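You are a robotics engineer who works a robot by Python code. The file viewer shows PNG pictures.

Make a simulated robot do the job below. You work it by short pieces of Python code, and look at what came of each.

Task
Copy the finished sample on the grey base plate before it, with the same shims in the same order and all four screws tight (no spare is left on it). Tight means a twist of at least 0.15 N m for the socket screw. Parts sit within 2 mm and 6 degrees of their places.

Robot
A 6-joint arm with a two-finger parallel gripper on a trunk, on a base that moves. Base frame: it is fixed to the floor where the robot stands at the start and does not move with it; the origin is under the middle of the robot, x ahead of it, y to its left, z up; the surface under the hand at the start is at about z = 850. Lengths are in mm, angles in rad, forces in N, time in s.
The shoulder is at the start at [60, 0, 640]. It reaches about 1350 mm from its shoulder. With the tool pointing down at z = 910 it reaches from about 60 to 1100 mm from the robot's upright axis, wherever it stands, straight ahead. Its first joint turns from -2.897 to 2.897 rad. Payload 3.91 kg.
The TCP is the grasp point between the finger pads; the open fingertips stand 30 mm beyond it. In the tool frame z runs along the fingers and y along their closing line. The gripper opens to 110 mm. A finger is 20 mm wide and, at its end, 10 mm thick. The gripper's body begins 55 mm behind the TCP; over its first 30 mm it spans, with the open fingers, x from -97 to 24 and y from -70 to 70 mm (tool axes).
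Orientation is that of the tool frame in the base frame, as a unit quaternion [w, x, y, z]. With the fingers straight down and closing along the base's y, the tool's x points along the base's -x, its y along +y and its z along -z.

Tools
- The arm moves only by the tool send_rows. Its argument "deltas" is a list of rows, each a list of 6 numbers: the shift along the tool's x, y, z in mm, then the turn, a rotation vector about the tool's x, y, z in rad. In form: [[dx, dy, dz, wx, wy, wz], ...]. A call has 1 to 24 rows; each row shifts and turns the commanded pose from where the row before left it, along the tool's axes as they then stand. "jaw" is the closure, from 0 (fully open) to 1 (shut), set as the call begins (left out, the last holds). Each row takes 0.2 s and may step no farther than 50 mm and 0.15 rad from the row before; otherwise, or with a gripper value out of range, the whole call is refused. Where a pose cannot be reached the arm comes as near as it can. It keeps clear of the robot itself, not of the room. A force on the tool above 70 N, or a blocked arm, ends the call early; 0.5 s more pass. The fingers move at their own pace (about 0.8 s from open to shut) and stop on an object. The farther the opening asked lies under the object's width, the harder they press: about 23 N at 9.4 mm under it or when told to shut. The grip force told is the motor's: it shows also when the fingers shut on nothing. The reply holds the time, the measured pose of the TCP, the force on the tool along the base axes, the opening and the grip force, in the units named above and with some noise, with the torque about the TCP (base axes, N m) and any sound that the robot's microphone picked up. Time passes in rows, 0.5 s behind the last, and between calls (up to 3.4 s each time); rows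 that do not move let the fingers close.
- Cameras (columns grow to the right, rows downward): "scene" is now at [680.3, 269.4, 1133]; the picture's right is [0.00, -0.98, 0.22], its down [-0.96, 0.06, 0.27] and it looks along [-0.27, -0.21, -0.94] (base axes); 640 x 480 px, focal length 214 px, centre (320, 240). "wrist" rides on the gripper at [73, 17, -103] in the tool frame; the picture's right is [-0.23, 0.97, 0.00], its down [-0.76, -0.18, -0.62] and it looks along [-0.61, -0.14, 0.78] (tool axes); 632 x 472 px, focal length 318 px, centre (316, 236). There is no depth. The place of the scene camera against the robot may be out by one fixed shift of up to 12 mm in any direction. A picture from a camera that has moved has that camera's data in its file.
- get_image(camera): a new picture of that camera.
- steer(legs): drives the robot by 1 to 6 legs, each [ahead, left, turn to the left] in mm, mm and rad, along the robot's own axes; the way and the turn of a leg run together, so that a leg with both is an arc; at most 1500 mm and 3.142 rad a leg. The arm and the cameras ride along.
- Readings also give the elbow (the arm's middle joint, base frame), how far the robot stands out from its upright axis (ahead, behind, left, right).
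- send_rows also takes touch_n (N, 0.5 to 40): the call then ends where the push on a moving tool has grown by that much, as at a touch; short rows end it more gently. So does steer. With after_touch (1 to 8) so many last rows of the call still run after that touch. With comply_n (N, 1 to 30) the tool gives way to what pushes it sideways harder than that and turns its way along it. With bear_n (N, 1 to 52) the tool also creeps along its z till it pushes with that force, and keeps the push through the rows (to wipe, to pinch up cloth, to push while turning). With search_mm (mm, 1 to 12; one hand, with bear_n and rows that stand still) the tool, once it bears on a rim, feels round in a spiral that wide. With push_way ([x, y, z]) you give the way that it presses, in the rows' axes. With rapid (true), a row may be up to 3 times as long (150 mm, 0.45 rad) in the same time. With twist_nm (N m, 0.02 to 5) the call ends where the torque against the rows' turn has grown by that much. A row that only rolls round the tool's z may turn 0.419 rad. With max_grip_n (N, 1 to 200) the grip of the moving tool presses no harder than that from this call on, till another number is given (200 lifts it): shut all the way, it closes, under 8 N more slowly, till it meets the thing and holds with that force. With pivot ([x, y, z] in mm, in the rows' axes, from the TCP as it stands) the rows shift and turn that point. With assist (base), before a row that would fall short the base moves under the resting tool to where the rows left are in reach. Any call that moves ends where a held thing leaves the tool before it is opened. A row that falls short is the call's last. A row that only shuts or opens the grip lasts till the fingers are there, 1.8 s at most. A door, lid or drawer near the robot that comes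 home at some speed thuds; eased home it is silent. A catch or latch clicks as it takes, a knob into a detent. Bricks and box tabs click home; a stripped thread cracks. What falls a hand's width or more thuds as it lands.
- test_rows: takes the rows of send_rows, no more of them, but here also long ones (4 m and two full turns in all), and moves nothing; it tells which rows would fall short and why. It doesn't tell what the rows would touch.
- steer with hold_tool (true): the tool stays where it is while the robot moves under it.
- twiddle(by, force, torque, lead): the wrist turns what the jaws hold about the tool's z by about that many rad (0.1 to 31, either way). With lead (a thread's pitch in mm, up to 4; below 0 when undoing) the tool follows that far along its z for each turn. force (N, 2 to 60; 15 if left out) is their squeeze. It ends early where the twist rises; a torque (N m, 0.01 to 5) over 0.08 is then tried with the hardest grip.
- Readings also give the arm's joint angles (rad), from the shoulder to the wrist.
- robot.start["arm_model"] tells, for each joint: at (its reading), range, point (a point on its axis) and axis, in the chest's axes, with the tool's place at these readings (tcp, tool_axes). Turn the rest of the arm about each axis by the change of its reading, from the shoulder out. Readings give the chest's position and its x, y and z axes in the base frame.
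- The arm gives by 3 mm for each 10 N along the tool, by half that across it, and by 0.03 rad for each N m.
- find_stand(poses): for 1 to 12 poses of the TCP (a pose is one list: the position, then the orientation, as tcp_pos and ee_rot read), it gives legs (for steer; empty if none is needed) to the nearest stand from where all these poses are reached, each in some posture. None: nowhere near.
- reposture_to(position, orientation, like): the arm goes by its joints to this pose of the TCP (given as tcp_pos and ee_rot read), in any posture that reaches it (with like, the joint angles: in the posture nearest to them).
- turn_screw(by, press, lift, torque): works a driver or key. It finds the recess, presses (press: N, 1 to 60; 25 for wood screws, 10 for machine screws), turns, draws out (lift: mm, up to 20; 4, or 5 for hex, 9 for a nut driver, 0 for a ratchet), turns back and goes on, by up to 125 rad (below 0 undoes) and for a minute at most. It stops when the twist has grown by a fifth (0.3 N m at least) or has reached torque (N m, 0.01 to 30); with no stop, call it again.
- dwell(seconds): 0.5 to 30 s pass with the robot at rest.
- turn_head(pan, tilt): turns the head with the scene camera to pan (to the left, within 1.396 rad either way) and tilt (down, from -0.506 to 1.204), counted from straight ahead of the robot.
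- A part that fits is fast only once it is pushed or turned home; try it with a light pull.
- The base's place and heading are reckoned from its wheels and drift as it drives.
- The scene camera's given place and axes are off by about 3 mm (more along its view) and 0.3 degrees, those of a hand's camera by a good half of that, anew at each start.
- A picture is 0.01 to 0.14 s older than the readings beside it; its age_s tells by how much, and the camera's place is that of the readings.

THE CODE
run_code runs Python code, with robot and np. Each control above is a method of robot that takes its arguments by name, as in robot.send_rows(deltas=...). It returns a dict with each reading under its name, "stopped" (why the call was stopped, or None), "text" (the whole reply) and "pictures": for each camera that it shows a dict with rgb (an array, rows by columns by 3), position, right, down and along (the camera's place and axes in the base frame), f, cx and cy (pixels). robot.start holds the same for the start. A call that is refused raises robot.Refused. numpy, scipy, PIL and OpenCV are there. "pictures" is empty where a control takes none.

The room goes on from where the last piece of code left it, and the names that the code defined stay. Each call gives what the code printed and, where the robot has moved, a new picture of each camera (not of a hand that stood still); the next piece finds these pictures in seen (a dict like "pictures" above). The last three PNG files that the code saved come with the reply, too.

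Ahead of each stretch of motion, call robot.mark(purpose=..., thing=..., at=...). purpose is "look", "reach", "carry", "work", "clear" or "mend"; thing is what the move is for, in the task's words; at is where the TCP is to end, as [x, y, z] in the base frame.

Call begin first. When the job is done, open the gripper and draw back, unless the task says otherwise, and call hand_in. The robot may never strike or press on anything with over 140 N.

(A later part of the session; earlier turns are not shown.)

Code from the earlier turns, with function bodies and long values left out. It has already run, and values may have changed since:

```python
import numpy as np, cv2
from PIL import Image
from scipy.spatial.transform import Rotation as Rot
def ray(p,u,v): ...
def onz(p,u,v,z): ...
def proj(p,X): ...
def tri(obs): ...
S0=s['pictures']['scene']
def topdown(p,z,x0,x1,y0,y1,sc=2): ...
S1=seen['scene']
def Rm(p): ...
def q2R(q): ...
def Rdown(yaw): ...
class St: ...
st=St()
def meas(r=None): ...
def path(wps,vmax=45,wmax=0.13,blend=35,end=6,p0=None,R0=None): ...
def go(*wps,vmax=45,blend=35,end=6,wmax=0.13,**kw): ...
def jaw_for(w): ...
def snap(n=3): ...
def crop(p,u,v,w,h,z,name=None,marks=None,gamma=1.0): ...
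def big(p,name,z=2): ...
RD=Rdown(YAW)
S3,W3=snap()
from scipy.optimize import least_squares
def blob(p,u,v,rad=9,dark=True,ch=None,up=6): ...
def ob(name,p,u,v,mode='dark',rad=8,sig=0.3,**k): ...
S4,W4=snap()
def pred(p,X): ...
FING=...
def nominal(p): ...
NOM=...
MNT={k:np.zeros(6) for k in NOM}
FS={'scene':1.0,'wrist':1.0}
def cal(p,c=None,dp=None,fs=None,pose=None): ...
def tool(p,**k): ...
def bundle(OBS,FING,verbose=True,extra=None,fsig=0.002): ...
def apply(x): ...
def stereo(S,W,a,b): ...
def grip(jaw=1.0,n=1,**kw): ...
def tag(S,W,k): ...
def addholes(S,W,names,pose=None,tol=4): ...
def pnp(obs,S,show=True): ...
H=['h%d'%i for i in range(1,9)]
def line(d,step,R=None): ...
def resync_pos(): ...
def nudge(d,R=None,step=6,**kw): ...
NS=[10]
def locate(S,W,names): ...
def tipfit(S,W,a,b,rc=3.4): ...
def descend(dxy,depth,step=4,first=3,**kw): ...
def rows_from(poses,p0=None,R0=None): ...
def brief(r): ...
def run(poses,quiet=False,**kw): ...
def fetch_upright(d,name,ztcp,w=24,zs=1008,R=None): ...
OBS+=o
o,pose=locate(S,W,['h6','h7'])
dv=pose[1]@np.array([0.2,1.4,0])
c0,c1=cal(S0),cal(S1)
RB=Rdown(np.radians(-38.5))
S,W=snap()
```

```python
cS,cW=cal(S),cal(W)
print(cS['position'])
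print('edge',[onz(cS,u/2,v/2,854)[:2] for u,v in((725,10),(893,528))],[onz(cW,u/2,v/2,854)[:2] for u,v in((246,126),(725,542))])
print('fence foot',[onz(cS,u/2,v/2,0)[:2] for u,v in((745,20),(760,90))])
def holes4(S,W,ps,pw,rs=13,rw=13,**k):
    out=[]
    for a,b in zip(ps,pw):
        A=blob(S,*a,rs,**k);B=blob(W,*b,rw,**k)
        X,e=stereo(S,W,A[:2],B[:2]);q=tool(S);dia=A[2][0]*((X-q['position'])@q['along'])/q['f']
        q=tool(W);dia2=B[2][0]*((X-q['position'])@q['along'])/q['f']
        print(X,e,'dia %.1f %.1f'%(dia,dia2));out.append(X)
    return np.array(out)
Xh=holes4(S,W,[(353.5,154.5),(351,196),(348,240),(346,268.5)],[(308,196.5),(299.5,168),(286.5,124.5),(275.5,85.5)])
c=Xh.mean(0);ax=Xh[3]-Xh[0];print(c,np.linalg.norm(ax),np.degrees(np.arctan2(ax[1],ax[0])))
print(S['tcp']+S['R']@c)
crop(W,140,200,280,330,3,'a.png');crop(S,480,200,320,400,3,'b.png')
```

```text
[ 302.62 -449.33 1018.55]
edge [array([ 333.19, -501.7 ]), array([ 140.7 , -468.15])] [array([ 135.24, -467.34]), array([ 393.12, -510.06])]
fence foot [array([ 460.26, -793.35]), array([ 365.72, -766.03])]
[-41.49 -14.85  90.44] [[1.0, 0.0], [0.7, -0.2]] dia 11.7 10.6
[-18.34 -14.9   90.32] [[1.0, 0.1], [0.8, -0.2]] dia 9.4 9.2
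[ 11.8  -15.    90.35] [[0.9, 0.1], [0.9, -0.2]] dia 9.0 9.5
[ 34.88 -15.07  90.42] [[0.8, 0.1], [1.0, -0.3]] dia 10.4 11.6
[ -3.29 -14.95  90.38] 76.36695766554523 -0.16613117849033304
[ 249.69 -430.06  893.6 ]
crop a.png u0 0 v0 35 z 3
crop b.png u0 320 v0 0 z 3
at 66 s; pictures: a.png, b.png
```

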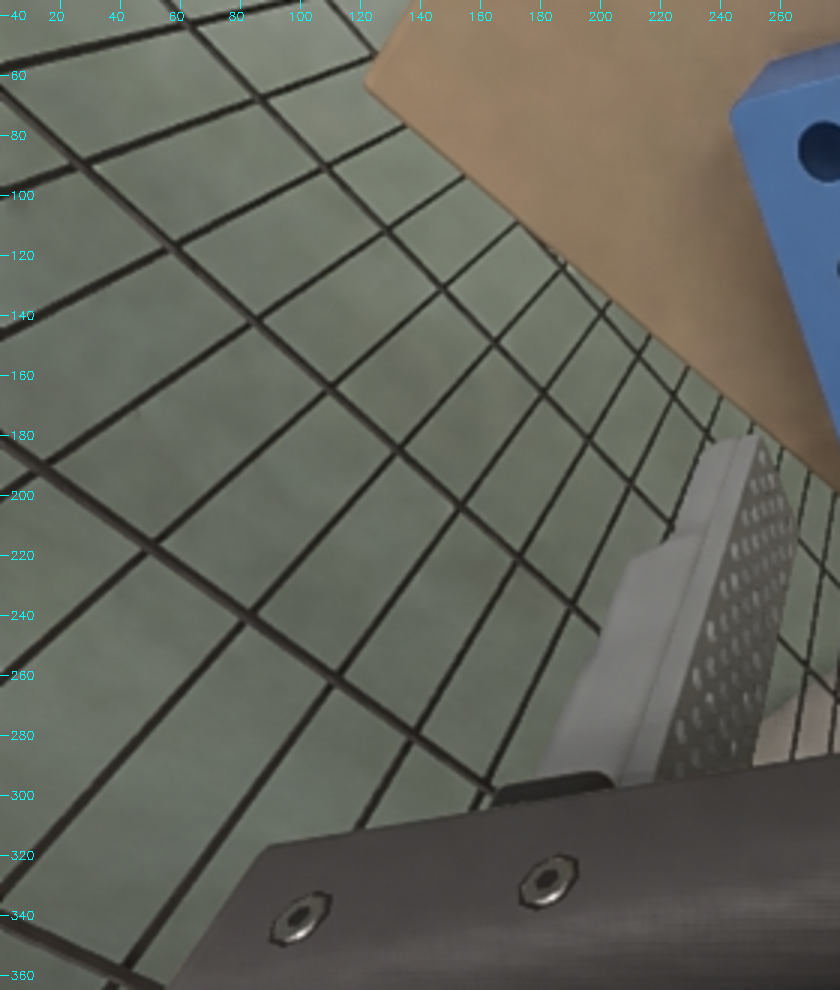

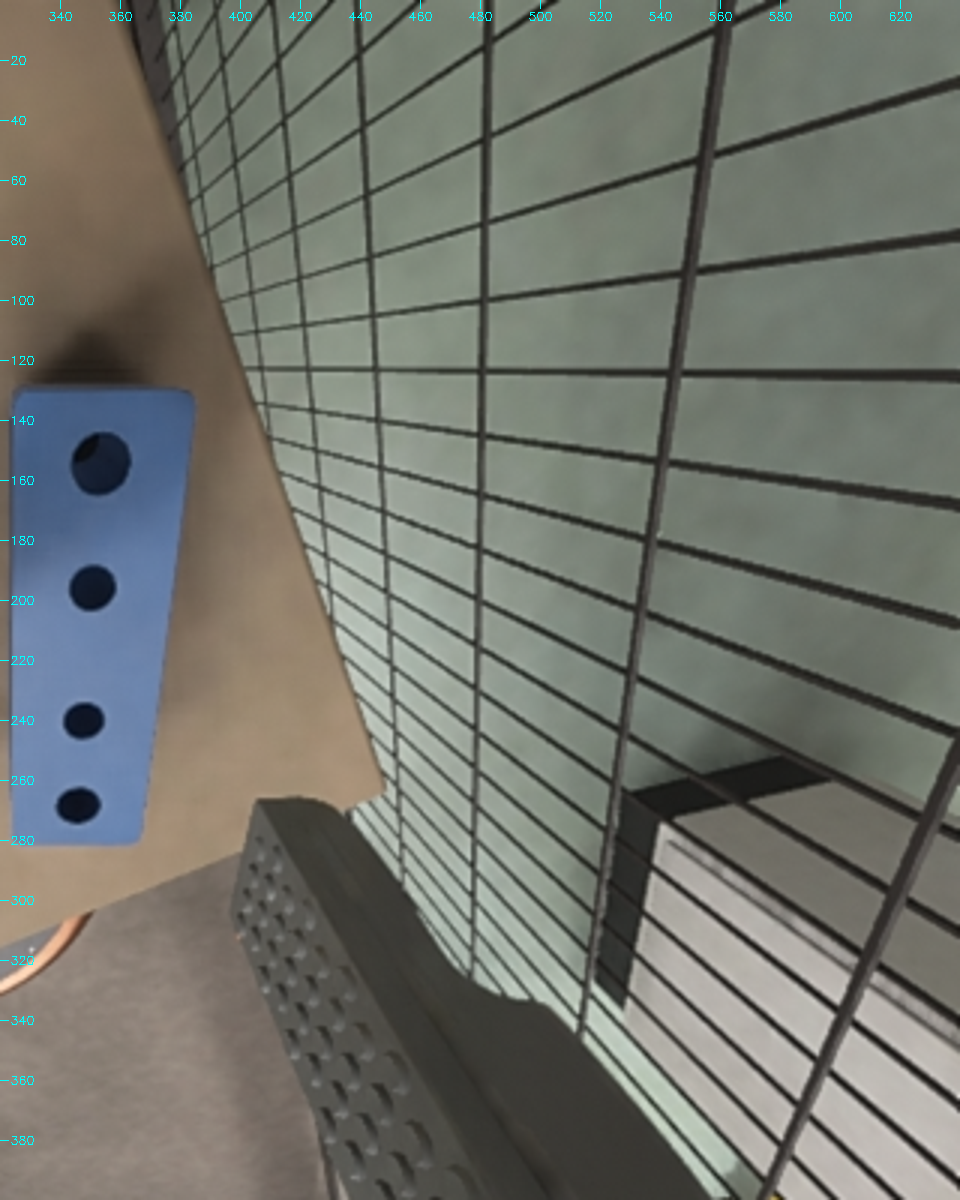

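```python
print(st.last['head pan, tilt'])
for i,L in enumerate(st.log):
    n=nominal(L['scene']);dn=Rot.from_matrix(Rot.from_rotvec(n[3:]).as_matrix()@Rot.from_rotvec(NOM['scene'][3:]).as_matrix().T).as_rotvec()
    a,b=L['scene'],L['wrist']
    rel=Rm(b).T@Rm(a);rel0=Rot.from_rotvec(NOM['wrist'][3:]).as_matrix()
    d2=Rot.from_matrix(rel0@rel@Rot.from_rotvec(NOM['scene'][3:]).as_matrix().T).as_rotvec()
    print(i,n[:3]-NOM['scene'][:3],dn*1000,d2*1000)
q=tool(S);w=st.last['width']
crop(S,330,285,200,70,7,'a.png',gamma=0.7,marks=[proj(q,[sx*9.5,sy*(w/2+.73),30]) for sx in(1,-1) for sy in(1,-1)])
q=tool(W)
crop(W,320,185,200,90,7,'b.png',gamma=0.7,marks=[proj(q,[sx*9.5,sy*(w/2+.73),30]) for sx in(1,-1) for sy in(1,-1)])
```

```text
[0.0, 0.499]
0 [-0.22 -0.16 -0.82] [ 0.7   0.77 -0.34] [-0.35  0.26 -0.53]
1 [0.36 0.08 0.25] [-0.77 -2.64  0.37] [-0.2  -1.14  0.2 ]
2 [ 0.46  0.77 -0.25] [-0.26 -0.86  0.2 ] [-0.77  0.22  0.92]
3 [ 0.47  0.77 -1.85] [-0.34 -1.01  0.15] [-0.71 -1.31  2.4 ]
4 [ 0.6   0.34 -0.05] [0.53 0.07 0.31] [ 0.03 -0.57  0.1 ]
5 [-0.05  0.98 -1.15] [ 0.25 -2.6  -0.47] [-0.88  0.38  1.68]
6 [-0.24  0.3  -1.05] [ 0.36 -2.63 -0.18] [-0.85  0.51 -0.5 ]
7 [ 0.46 -0.76 -0.44] [0.16 1.16 0.65] [-0.43  0.34  1.07]
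8 [-0.45 -0.73 -0.94] [-0.42  0.69  0.35] [-0.21  0.47 -0.16]
9 [ 1.26  0.   -0.85] [-0.36 -0.99  1.  ] [-0.59 -1.54  0.42]
10 [-0.03 -1.37 -0.93] [ 0.01 -0.65 -0.66] [ 0.28 -0.99  0.09]
11 [-0.31 -0.52 -0.83] [ 0.5   0.1  -0.59] [ 0.22 -0.14  0.85]
12 [ 0.53  1.03 -0.54] [ 0.95 -0.71 -0.58] [-0.01 -0.22  0.28]
13 [-0.57  0.43 -0.23] [ 1.29  1.71 -0.67] [-0.73 -1.17  0.99]
14 [ 0.41 -0.1  -0.59] [ 0.16 -0.09 -0.3 ] [-0.1  -0.53 -0.02]
crop a.png u0 230 v0 250 z 7
crop b.png u0 220 v0 140 z 7
at 66 s; pictures: a.png, b.png
```

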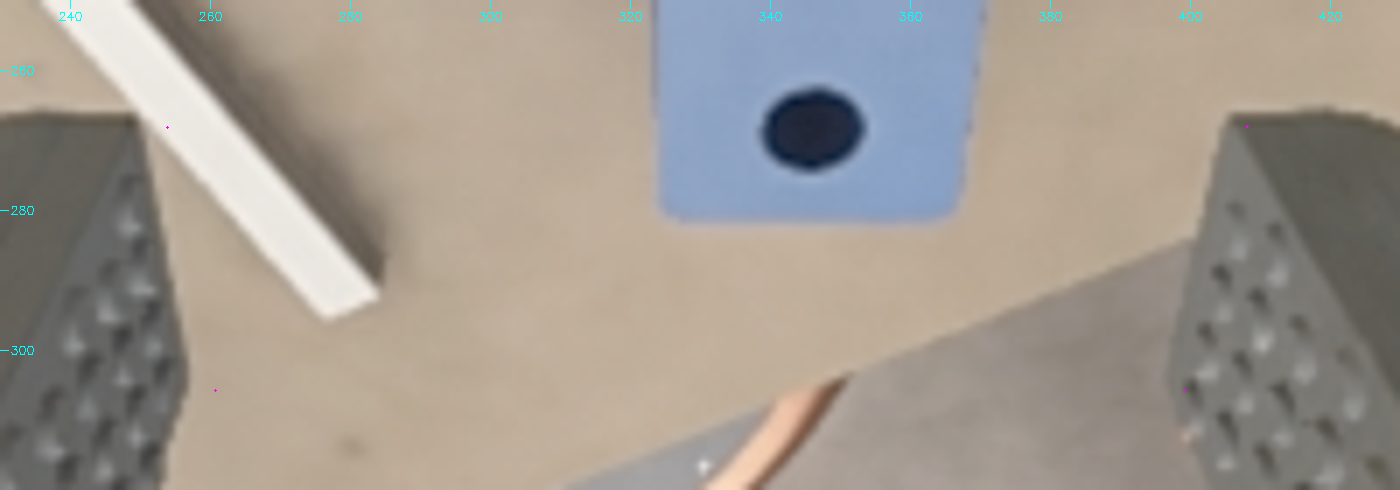

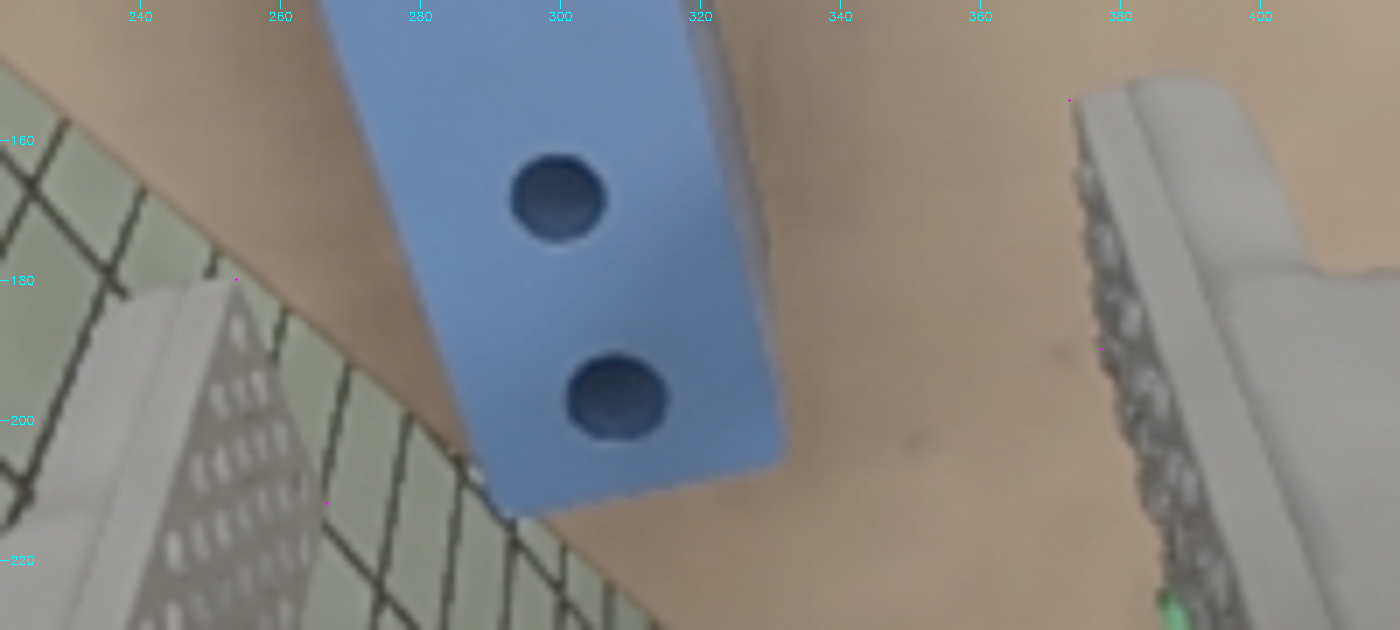

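```python
SH=np.zeros(3)
def cal(p,c=None,dp=None,fs=None,pose=None,sh=None,intool=False):
    m=p.get('mount',p['cam']); c=MNT[m] if c is None else c; sh=SH if sh is None else sh
    tcp,R=pose if pose is not None else (p['tcp'],p['R'])
    if dp is not None: tcp=tcp+dp[:3];R=Rot.from_rotvec(dp[3:]).as_matrix()@R
    M=Rot.from_rotvec(c[3:]).as_matrix()@Rot.from_rotvec(NOM[m][3:]).as_matrix()
    t=NOM[m][:3]+c[:3]+(p['R'].T@sh if p['cam']=='scene' else 0)
    q=dict(p);q['position']=tcp+R@t;q['right'],q['down'],q['along']=(R@M).T
    q['f']=p['f']*(FS[p['cam']] if fs is None else fs)
    return q
def bundle(OBS,FING,verbose=True,extra=None,fsig=0.003):
    names=sorted(set(o[0] for o in OBS))
    names=[n for n in names if sum(o[0]==n for o in OBS)>1]; O=[o for o in OBS if o[0] in names]
    X0=[tri([(cal(o[1]),o[2],o[3]) for o in O if o[0]==n])[0] for n in names]
    keys=sorted(set(o[1]['stop'] for o in O)); K=len(keys); mk=list(NOM)
    pics={id(o[1]):o[1] for o in O}; pics.update({id(o[0]):o[0] for o in FING})
    grp={i:[o for o in O if id(o[1])==i] for i in pics}
    idx={i:[names.index(o[0]) for o in g] for i,g in grp.items()}; uv={i:np.array([o[2:5] for o in g]) for i,g in grp.items()}
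    def f(x,show=False):
        c=dict(zip(mk,x[:24].reshape(4,6)));fx,fy,f1,f2=x[24:28];sh=np.r_[x[28:30],0];fs={'scene':1+f1,'wrist':1+f2};dp=x[30:30+6*K].reshape(K,6);X=x[30+6*K:].reshape(-1,3)
        res=[]
        for i,p in pics.items():
            if not grp[i]: continue
            e=proj(cal(p,c[p['mount']],dp[keys.index(p['stop'])],fs[p['cam']],sh=sh),X[idx[i]])-uv[i][:,:2];res+=list((e/uv[i][:,2:]).ravel())
            if show:
                for o,ee in zip(grp[i],e):
                    if np.abs(ee).max()>0.8: print('  res',o[0],p['mount'],p['stop'],ee)
        tc={id(o[0]):None for o in FING}
        for i in tc: p=pics[i];tc[i]=tool(p,c=c[p['mount']],fs=fs[p['cam']],sh=sh)
        for p,w,sx,sy,u,v in FING:
            e=proj(tc[id(p)],[sx*fx,sy*(w/2+fy),30])-[u,v];res+=list(e/0.8)
            if show and np.abs(e).max()>1: print('  fing',p['cam'],w,sx,sy,e)
        res+=list(x[:3]/5)+list(x[3:6]/0.006)+list(x[6:9]/2)+list(x[9:12]/0.004)+[(fx-10)/1.5,fy/1.,f1/fsig,f2/fsig]+list(sh[:2]/8)
        for m in('s0','s1'): res+=list((c[m]-c['scene'])/[1,1,1,.003,.003,.003])
        res+=list((dp/[.7,.7,.7,.002,.002,.002]).ravel())
        if extra: res+=extra(dict(zip(names,X)))
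        return np.array(res)
    x0=np.r_[np.ravel([MNT[m] for m in mk]),10,0,0,0,SH[:2],np.zeros(6*K),np.ravel(X0)]
    sol=least_squares(f,x0,loss='huber',f_scale=2.5,x_scale='jac');x=sol.x
    f(x,verbose)
    print('cost',sol.cost,len(sol.fun),'scene',np.round(x[:6],4).tolist(),'wrist',np.round(x[6:12],4).tolist(),'finger,f,sh',np.round(x[24:30],4).tolist())
    return x,dict(zip(names,x[30+6*K:].reshape(-1,3)))
def apply(x):
    for i,m in enumerate(NOM): MNT[m]=x[6*i:6*i+6].copy()
    FS['scene']=1+x[26];FS['wrist']=1+x[27];SH[:2]=x[28:30]
NS[0]+=1;tag(S,W,NS[0])
FING+=[(S,55.5,-1,1,249.8,266.5),(S,55.5,1,1,256.8,304),(S,55.5,-1,-1,405.5,266.2),(S,55.5,1,-1,396.5,304),(W,55.5,1,-1,253.5,179.5),(W,55.5,1,1,373.5,154)]
for i,(a,b) in enumerate(zip([(353.5,154.5),(351,196),(348,240),(346,268.5)],[(308,196.5),(299.5,168),(286.5,124.5),(275.5,85.5)])):
    ob('blue%d'%i,S,*a,rad=13);ob('blue%d'%i,W,*b,rad=13)
ob('corner',S,447,264,None,sig=1);ob('corner',W,121.5,63,None,sig=1)
x,PT=bundle(OBS,FING);apply(x)
for k in H:print(k,PT[k])
Xh=holes4(S,W,[(353.5,154.5),(351,196),(348,240),(346,268.5)],[(308,196.5),(299.5,168),(286.5,124.5),(275.5,85.5)])
c=Xh.mean(0);ax=Xh[3]-Xh[0];print(c,np.linalg.norm(ax),np.degrees(np.arctan2(ax[1],ax[0])))
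print(S['tcp']+S['R']@c)
```

```text
res sbolt wrist 0 [-0.88  1.04]
  res sbolt scene 0 [-0.84  0.51]
  fing scene 110 -1 1 [-1.03 -0.37]
  fing scene 110 1 -1 [-1.75  0.97]
  fing wrist 110 -1 -1 [ 0.4  -1.39]
cost 37.16568654011036 436 scene [0.0368, 2.3514, -6.9886, -0.0002, -0.0007, 0.0013] wrist [2.1392, 0.2336, -3.7901, -0.0023, -0.0021, -0.0016] finger,f,sh [9.5099, 0.8027, -0.0006, -0.0014, -1.5613, 2.163]
h1 [358.53 218.53 875.53]
h2 [355.06 195.84 875.57]
h3 [350.45 166.24 875.55]
h4 [346.95 143.56 875.53]
h5 [334.14  60.66 875.47]
h6 [330.67  38.01 875.52]
h7 [326.07   8.39 875.48]
h8 [322.53 -14.38 875.4 ]
[-40.85 -15.36  89.3 ] [[-0.1, -0.0], [-0.1, 0.0]] dia 11.6 10.6
[-17.89 -15.44  89.31] [[-0.1, -0.0], [-0.0, 0.0]] dia 9.4 9.2
[ 12.08 -15.58  89.46] [[-0.0, -0.0], [-0.0, 0.0]] dia 9.0 9.4
[ 35.05 -15.68  89.62] [[-0.0, -0.0], [-0.0, 0.0]] dia 10.3 11.6
[ -2.9  -15.51  89.42] 75.9021531678134 -0.23683185470537985
[ 249.04 -430.27  894.56]
at 66 s; pictures: none, as the robot has not moved
```

```python
Pw=S['tcp']+S['R']@c
robot.mark(purpose="reach",thing="blue riser block",at=[249,-430,900])
resync_pos()
r=go(([Pw[0],Pw[1],945],RB),([Pw[0],Pw[1],900],RB),vmax=30,blend=15,jaw=jaw_for(48))
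S,W=snap()
```

```text
t 67.5 tcp [ 249.5 -429.7  900.5] yaw -38.54 zaxis [0.0008, 0.0082, -1.0] F [0.3, 0.3, -0.1] T [0.01, 0.01, 0.03] w 47.8 g 0.0 stop: None
   err [0.46 0.57 0.5 ] [0.0082, -0.0007, -0.0006]
at 68 s; pictures: scene, wrist
```

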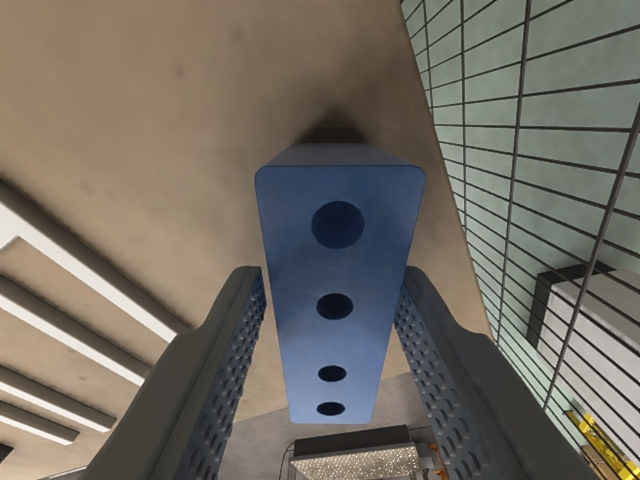

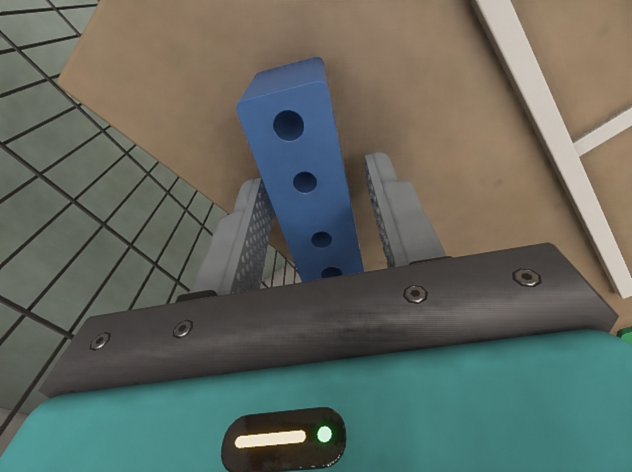

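```python
r=grip(1.0)
CA=(PT['h1']+PT['h4'])/2;CB=(PT['h5']+PT['h8'])/2
ax=PT['h1']-PT['h8'];YP=np.arctan2(ax[1],ax[0])-np.pi;print(CA,CB,np.degrees(YP))
RP=Rdown(YP)
robot.mark(purpose="carry",thing="blue riser block onto the left dowel pins",at=[352.7,181,921])
r=run(line([0,0,15],6)+[(st.cp+[0,0,15],st.cR)]*0)
resync_pos()
r=go(([st.cp[0],st.cp[1],1022],RB),([CA[0],CA[1],1022],RP),([CA[0],CA[1],1002],RP),vmax=42,blend=30)
S,W=snap();big(S,'a.png');big(W,'b.png')
```

```text
t 68.5 tcp [ 249.1 -430.   900.5] yaw -38.54 zaxis [0.0026, 0.0076, -1.0] F [-0.1, 0.9, 0.0] T [-0.06, -0.05, 0.09] w 31.4 g 22.9 stop: None
   >> mean force: [0.2, -0.1, 0.86]
   err [0.06 0.27 0.5 ] [0.0076, -0.0026, -0.0006]
[352.74 181.05 875.53] [328.33  23.14 875.43] -98.78863092955399
t 69.7 tcp [ 248.5 -429.9  914.5] yaw -38.54 zaxis [0.0026, 0.0076, -1.0] F [-0.6, -0.6, -4.0] T [-0.01, -0.01, 0.02] w 31.4 g 23.3 stop: None
   err [-0.54  0.37 -0.5 ] [0.0076, -0.0026, -0.0006]
t 75.2 tcp [ 353.   180.  1006.2] yaw -98.92 zaxis [0.003, 0.0026, -1.0] F [0.6, -0.2, -3.9] T [-0.01, -0.02, -0.03] w 31.4 g 23.4 stop: None
   err [ 0.26 -1.05  4.2 ] [0.0026, -0.003, -0.0023]
at 75 s; pictures: scene, wrist, a.png, b.png
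```

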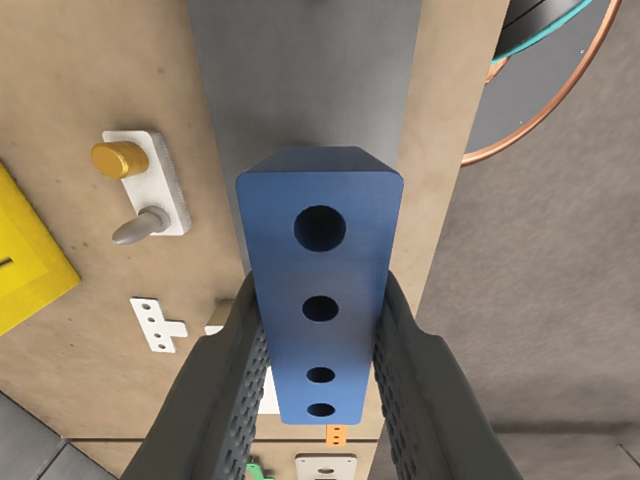

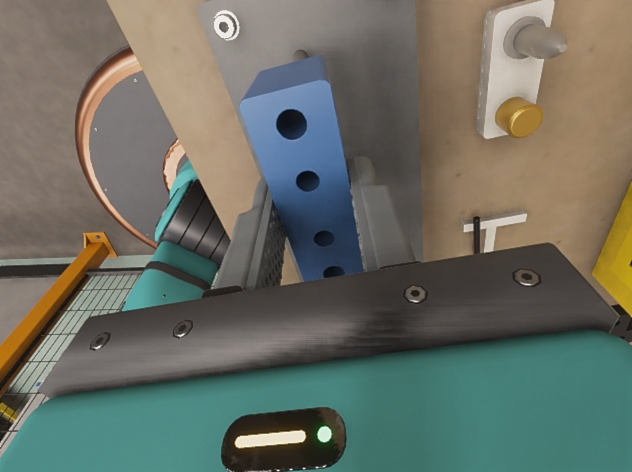

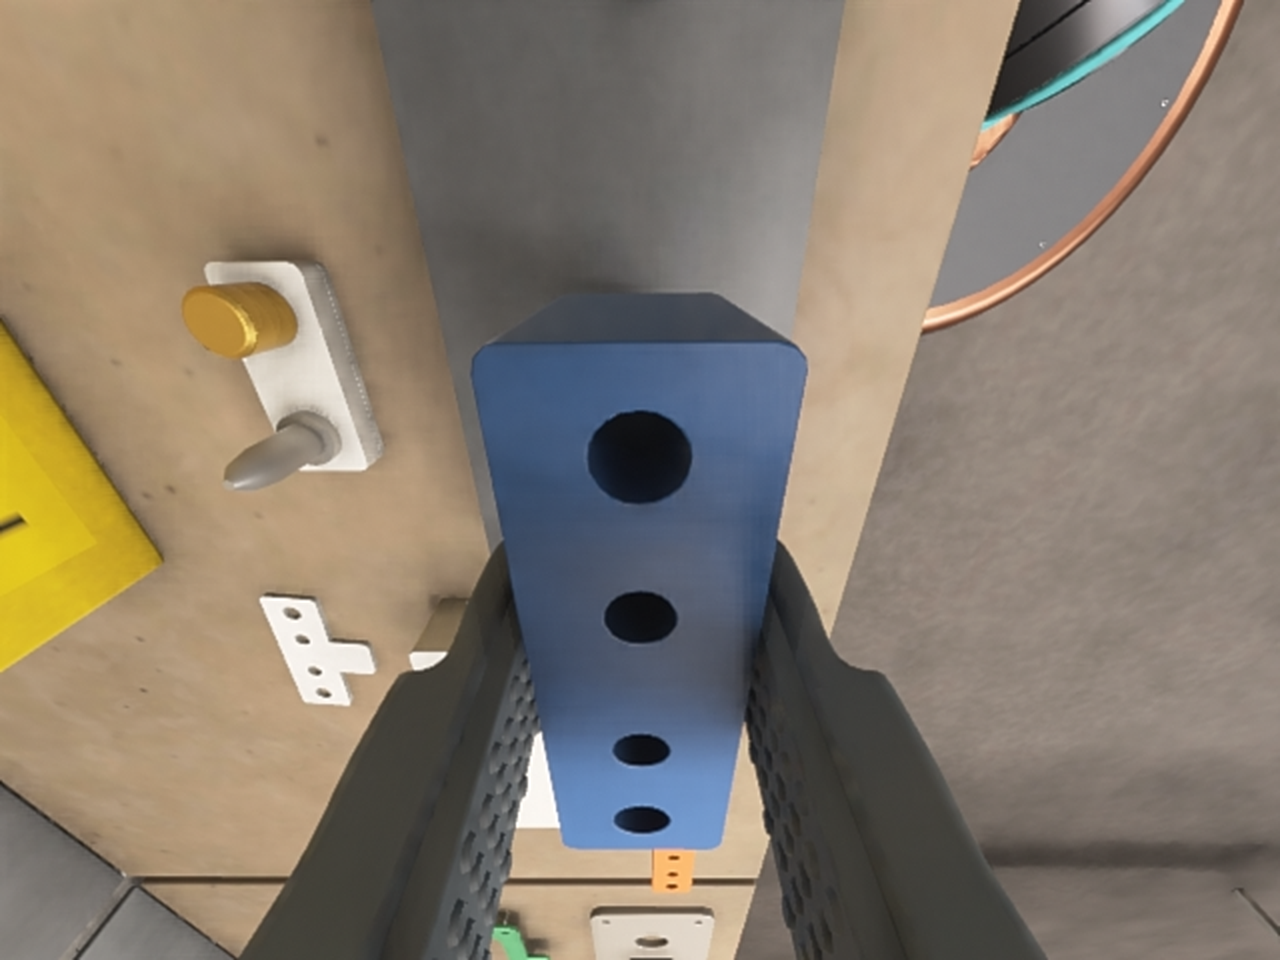

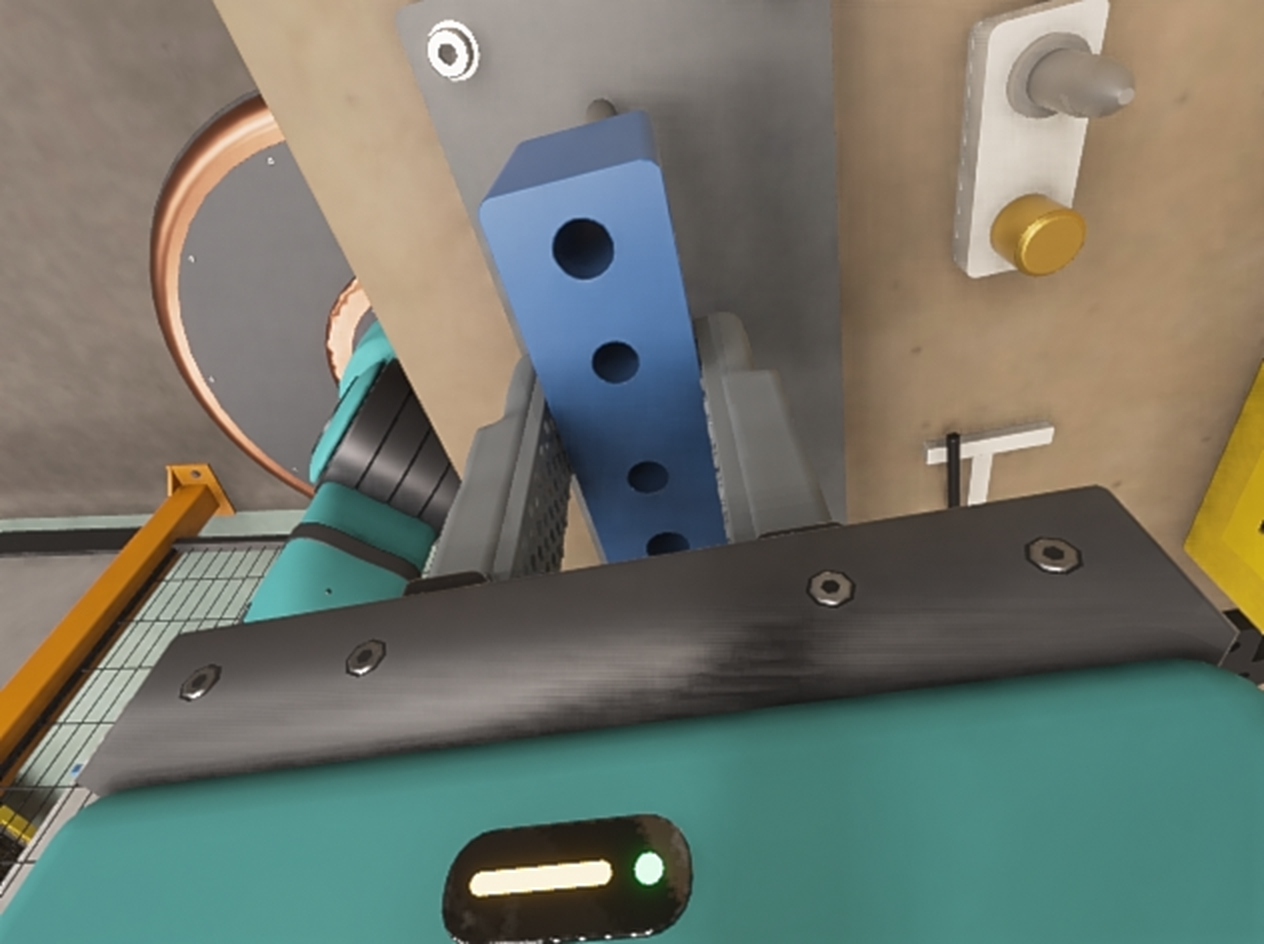

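```python
NS[0]+=1;tag(S,W,NS[0])
def h4fit(S,W,ps,pw,rs,rw,**k):
    """rigid 4-hole pattern (x=-38,-15,15,38) in the tool frame from the holes seen"""
    xs=[-38,-15,15,38];obs=[]
    for p,pts,rr in((S,ps,rs),(W,pw,rw)):
        q=tool(p)
        for i,(a,rad) in enumerate(zip(pts,rr)):
            if a is None: continue
            uv=a if rad is None else blob(p,*a,rad,**k)[:2]
            obs.append((q,xs[i],uv))
    def f(t):
        d=Rot.from_euler('zy',t[3:5]).apply([1,0,0])
        return np.ravel([proj(q,t[:3]+d*xx)-uv for q,xx,uv in obs])
    so=least_squares(f,[0,0,20,0,0],x_scale=[1,1,1,.02,.02]);t=so.x
    print('part centre',t[:3],'yaw %.2f pitch %.2f deg'%tuple(np.degrees(t[3:5])),'res',so.fun)
    return t
t=h4fit(S,W,[(320,228),(320.5,308.5),(321,375),(321,409.5)],[None,(324,238.5),(308,181),(291.5,124.5)],[33,24,19,18],[0,14,16,20])
ims=[]
for p,uv in((S,(107,160)),(S,(118,240)),(W,(521,122)),(W,(560,47)),(W,(225,27)),(W,(300,55)),(S3,(581,92)),(S3,(538,87)),(W3,(161,228)),(W3,(202,233)),(S4,(620,40)),(W4,(143,272))):
    ims.append(crop(p,*uv,50,50,7,gamma=0.9))
Image.fromarray(np.vstack([np.hstack(ims[i:i+4]) for i in(0,4,8)])).save('a.png')
```

```text
part centre [0.83 0.04 5.7 ] yaw -0.23 pitch -0.27 deg res [ 0.01 -0.04 -0.01 -0.05 -0.07  0.07 -0.15 -0.03  0.03  0.16 -0.09 -0.09 -0.17 -0.05]
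crop None u0 82 v0 135 z 7
crop None u0 93 v0 215 z 7
crop None u0 496 v0 97 z 7
crop None u0 535 v0 22 z 7
crop None u0 200 v0 2 z 7
crop None u0 275 v0 30 z 7
crop None u0 556 v0 67 z 7
crop None u0 513 v0 62 z 7
crop None u0 136 v0 203 z 7
crop None u0 177 v0 208 z 7
crop None u0 595 v0 15 z 7
crop None u0 118 v0 247 z 7
at 75 s; pictures: a.png
```

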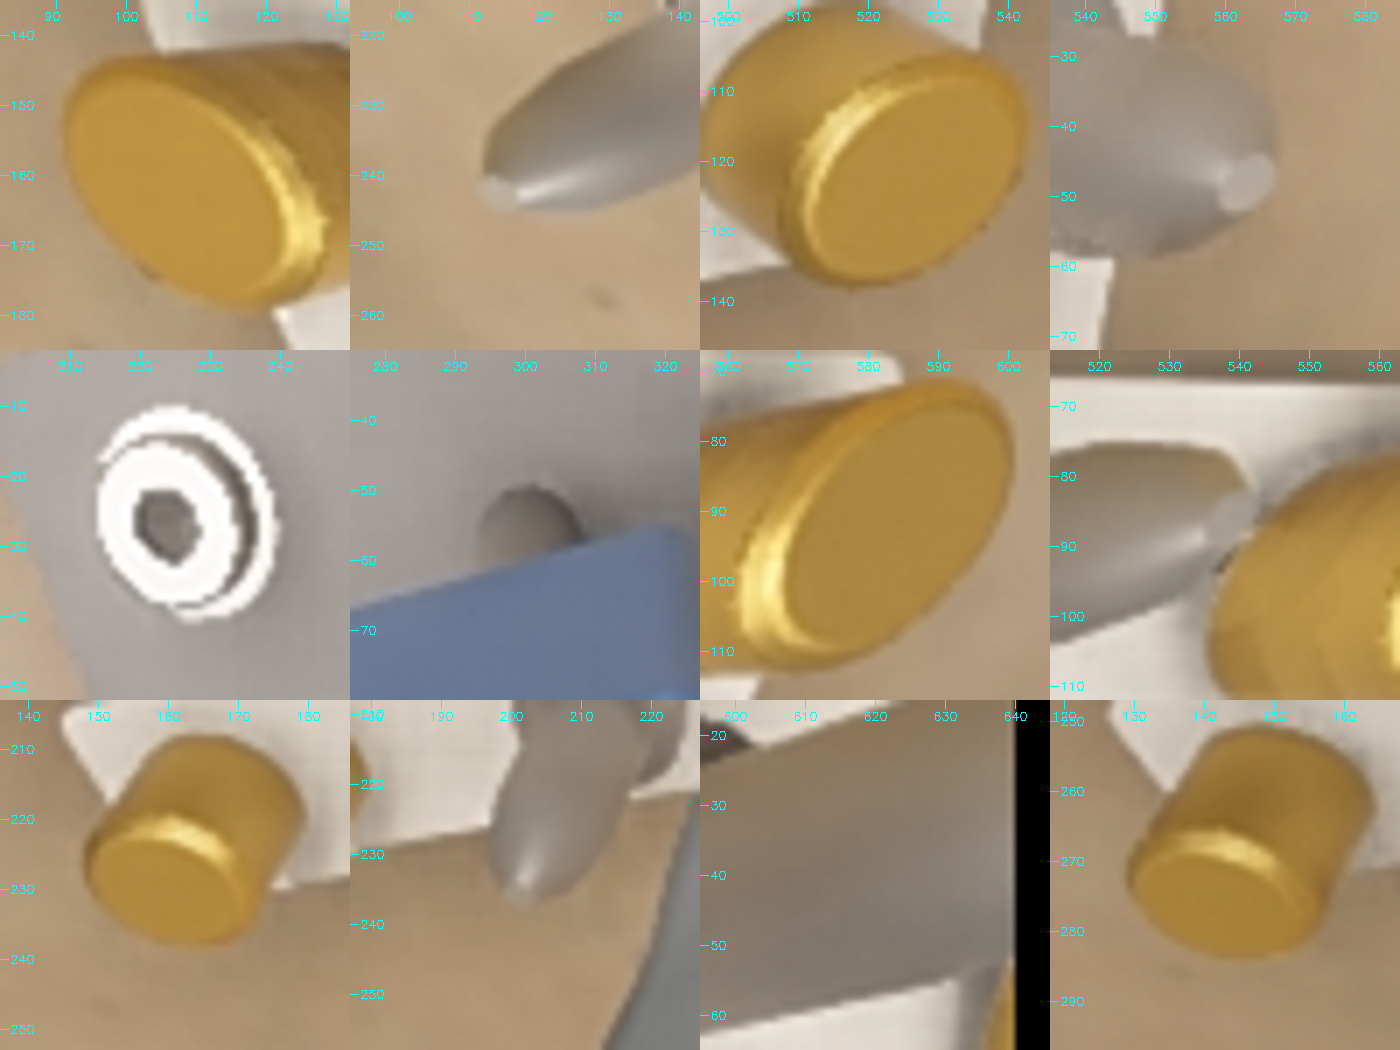

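```python
new=[('gold',S,107.2,161.5,.5),('gold',W,526.2,122,.5),('grey',S,114.3,242.3,.4),('grey',W,562.9,48,.4),('bolt2',W,223.8,27.0,.4),('h1',W,300.3,57,.8)]
for n,uv in zip(('ws4','ws3','ws2','ws1'),((146,306.5),(151,319.5),(157.5,335.5),(162,346.5))):
    b=blob(S,*uv,5);new.append((n,S,b[0],b[1],.3))
OBS+=new+[('gold',S3,583.8,92,.6),('gold',W3,160,230.2,.5),('gold',W4,143,276,.5),('grey',S3,539,85.7,.5),('grey',W3,201.7,235.3,.5)]
x,PT=bundle(OBS,FING);apply(x)
print(PT['gold'],PT['grey'])
CA=(PT['h1']+PT['h4'])/2;CB=(PT['h5']+PT['h8'])/2
pose=pnp(new,S)
def report(pose,t,zb,pair=('h4','h1')):
    d=Rot.from_euler('zy',t[3:5]).apply([1,0,0]);n=Rot.from_euler('zy',t[3:5]).apply([0,0,1])
    es=[]
    for sgn,k in zip((-38,38),pair):
        P=pose[0]+pose[1]@(t[:3]+d*sgn+n*zb);e=(PT[k] if isinstance(k,str) else k)-P;es.append(e);print(k,'hole bottom at',P,'needs',e[:2])
    ax=pose[1]@d;ta=(PT[pair[1]]-PT[pair[0]]) if isinstance(pair[0],str) else pair[1]-pair[0]
    dy=np.arctan2(ta[1],ta[0])-np.arctan2(ax[1],ax[0]);dy=(dy+np.pi)%(2*np.pi)-np.pi;print('dyaw %.2f deg'%np.degrees(dy),'normal',np.round(pose[1]@n,4).tolist())
    return np.mean(es,0),dy
e,dy=report(pose,t,40)
```

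```text
res sbolt wrist 0 [-0.85  1.  ]
  res sbolt scene 0 [-0.81  0.48]
  res h1 wrist 18 [0.58 1.03]
  fing scene 110 -1 -1 [1.01 0.04]
  fing scene 110 1 -1 [-1.68  0.97]
  fing wrist 110 -1 -1 [ 0.45 -1.37]
cost 44.58571850839501 472 scene [-0.0475, 2.3718, -6.893, -0.0009, 0.0002, 0.0015] wrist [2.0878, 0.1058, -3.7535, -0.003, -0.0022, -0.0016] finger,f,sh [9.5162, 0.8124, -0.0014, -0.0025, -1.6213, 2.0959]
[490.96 124.08 888.81] [498.22 173.59 911.3 ]
pnp 10 d [ 0.11 -0.26  0.8 ] [ 0.36  0.02 -0.94] rms 0.1532600369802649 []
h4 hole bottom at [347.61 142.94 961.35] needs [-0.71  0.74]
h1 hole bottom at [359.16 218.05 961.25] needs [-0.67  0.62]
dyaw -0.04 deg normal [0.0023, -0.0017, -1.0]
at 75 s; pictures: none, as the robot has not moved
```

```python
r=descend(e,94,step=4.2,touch_n=9)
```

```text
t 80.1 tcp [351.9 179.8 926. ] yaw -98.92 zaxis [0.003, 0.0026, -1.0] F [0.9, 0.0, -2.1] T [-0.02, -0.03, 0.01] w 31.4 g 23.4 stop: stopped in row 22: the force on the tool changed by as much as was asked; the commanded pose now lies on the row's line, as far along as the tool got
   err [0. 0. 0.] [0.0026, -0.003, -0.0023]
at 80 s; pictures: scene, wrist
```

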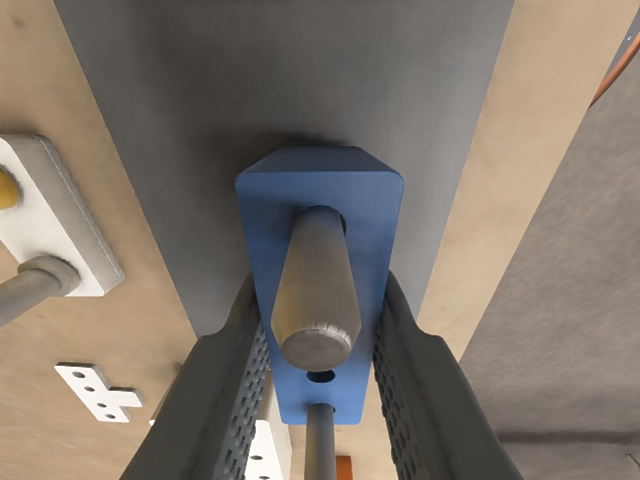

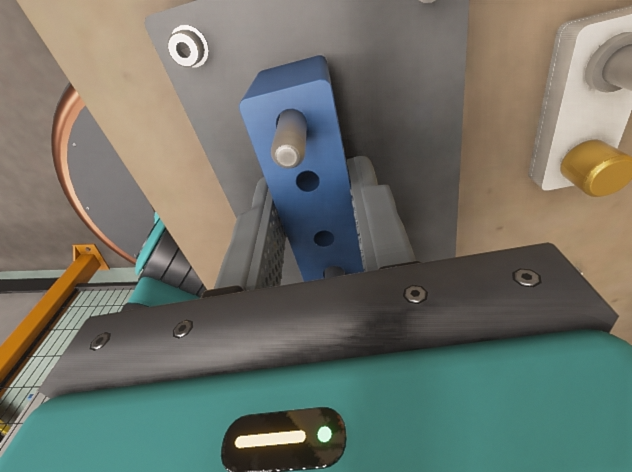

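```python
S,W=snap();NS[0]+=1;tag(S,W,NS[0])
q=tool(S);top=onz(q,320,171.5,5.7-0.2);print('top edge',top)
o,d=ray(q,320,146.7);print('bottom edge',o+d*(top[0]+0.2-o[0])/d[0])
q=tool(W);top=onz(q,285,89.5,5.9);print(top);o,d=ray(q,290,63.5);print('bottom edge',o+d*(top[0]-o[0])/d[0])
ob_=[('bolt2',W,184,47.3,.4)]
for n,uv in zip(('ws4','ws3','ws2','ws1'),((78.5,374.5),(89,389),(102,405),(110.5,416.5))):
    b=blob(S,*uv,8);ob_.append((n,S,b[0],b[1],.3))
pose=pnp(ob_,S);print(pose[0])
crop(S,100,395,120,90,8,'a.png');crop(W,290,100,160,130,6,'b.png',gamma=.8);crop(S,320,170,200,110,6,'c.png',gamma=.6)
```

```text
top edge [-48.81   0.15   5.5 ]
bottom edge [-48.61   0.2   54.67]
[50.29  0.9   5.9 ]
bottom edge [50.29 -0.16 49.92]
pnp 5 d [-0.4   0.48  0.9 ] [ 0.4  -0.18 -0.35] rms 0.1364992354729306 []
[351.5  180.28 926.9 ]
crop a.png u0 40 v0 350 z 8
crop b.png u0 210 v0 35 z 6
crop c.png u0 220 v0 115 z 6
at 80 s; pictures: a.png, b.png, c.png
```

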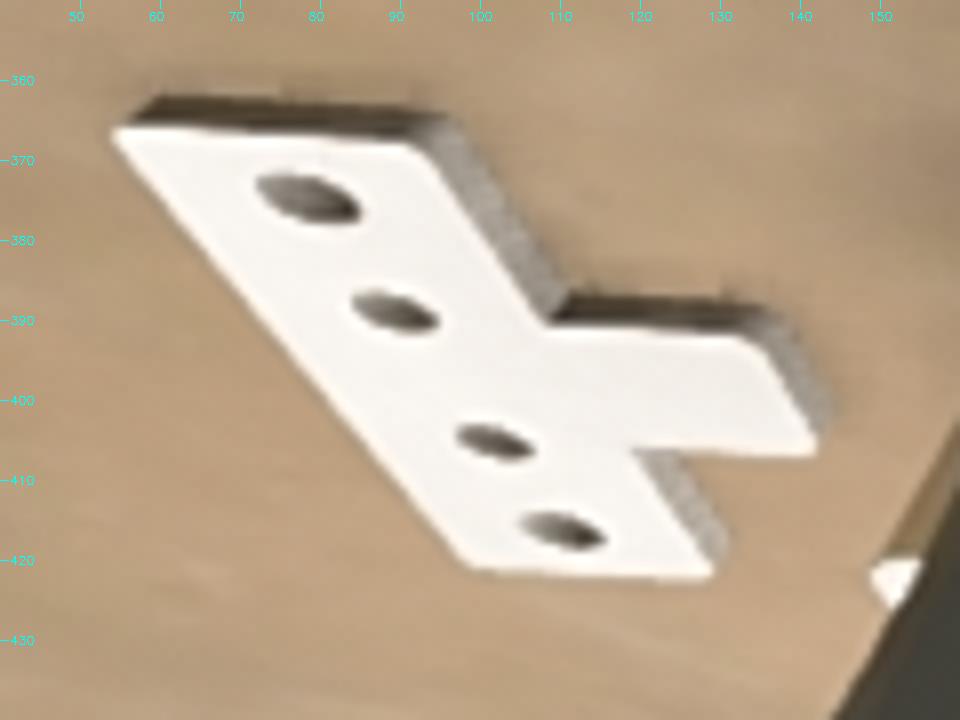

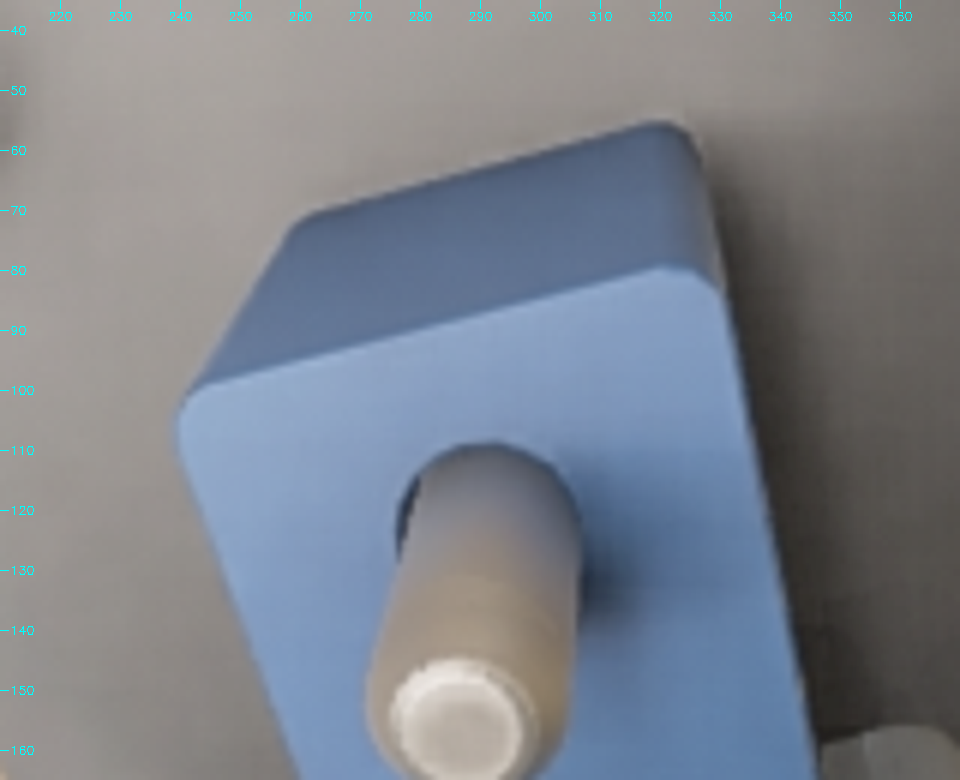

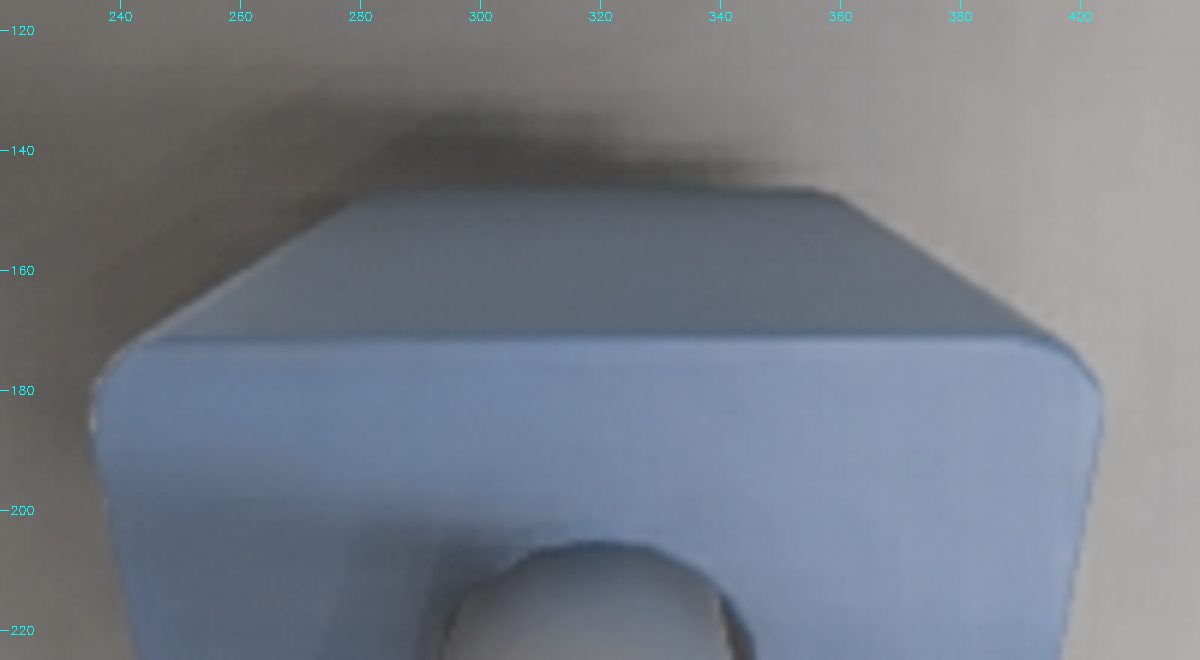

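```python
L=st.log[7]['scene'];L.setdefault('mount','scene')
oo=[]
for a,b in zip(((55,281),(77.5,281),(106.5,281.5),(128.5,282)),((2,307),(25,306.5),(61,306.5),(90,307))):
    A=blob(S3,*a,7)
    oo.append([onz(cal(S3),A[0],A[1],z) for z in(885,890,895)])
oo=np.array(oo)
for i,z in enumerate((885,890,895)): print(z,oo[:,i].mean(0),np.linalg.norm(oo[0,i]-oo[3,i]),np.degrees(np.arctan2(*(oo[3,i]-oo[0,i])[[1,0]])))
print(robot.test_rows(deltas=rows_from([(st.cp+[0,0,90],RP),(np.array([375,530,1010.]),RP),(np.array([375,530,895.]),RP)]))['text'])
```

```text
885 [383.64 563.9  885.  ] 78.10030521248652 -98.75571156763814
890 [386.79 556.58 890.  ] 75.9135365807665 -98.75571156763814
895 [389.95 549.26 895.  ] 73.7267679490465 -98.75571156763817
every row is in reach
at 80 s; pictures: scene, wrist
```

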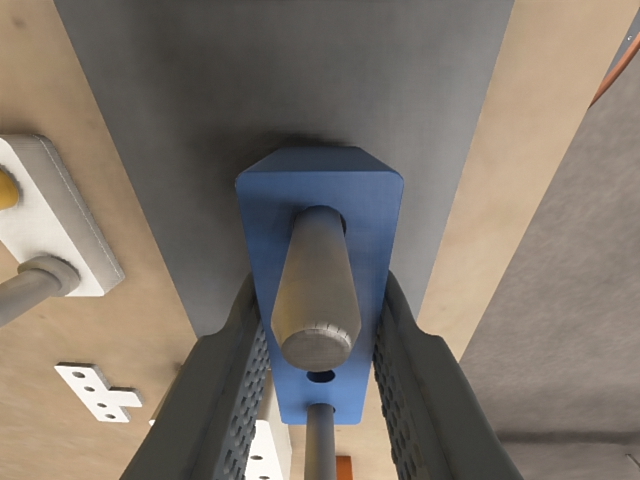

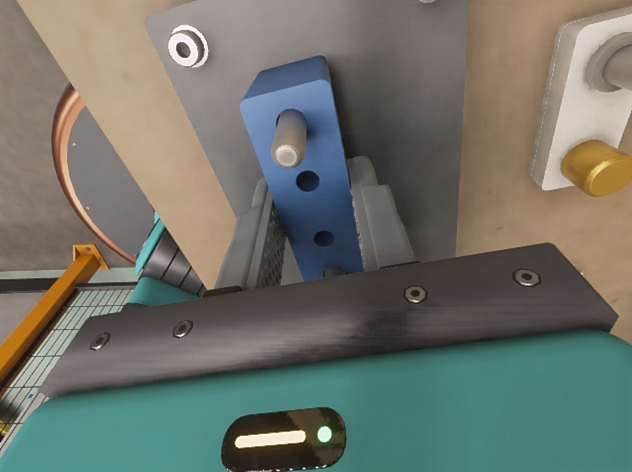

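```python
robot.mark(purpose="clear",thing="blue riser block",at=[352,180,1010])
r=grip(jaw_for(50));resync_pos()
robot.mark(purpose="reach",thing="orange riser block",at=[387,557,895])
r=go(([st.cp[0],st.cp[1],1015],RP),([386.8,556.6,1015],RP),([386.8,556.6,935],RP),vmax=48,blend=28)
S,W=snap();big(S,'a.png');big(W,'b.png')
```

```text
t 80.7 tcp [351.8 180.  926.3] yaw -98.92 zaxis [0.003, 0.0026, -1.0] F [-0.1, 0.4, 0.0] T [0.0, -0.03, -0.04] w 50.6 g 0.1 stop: None
   >> mean force: [0.17, 0.32, -1.07]
   err [-0.1  0.2  0.3] [0.0026, -0.003, -0.0023]
t 84.9 tcp [388.9 556.2 935.5] yaw -98.92 zaxis [0.0043, 0.0011, -1.0] F [0.4, -0.1, 0.6] T [-0.03, -0.05, -0.03] w 50.6 g 0.1 stop: None
   err [ 2.1 -0.4  0.5] [0.0011, -0.0043, -0.0023]
at 85 s; pictures: scene, wrist, a.png, b.png
```

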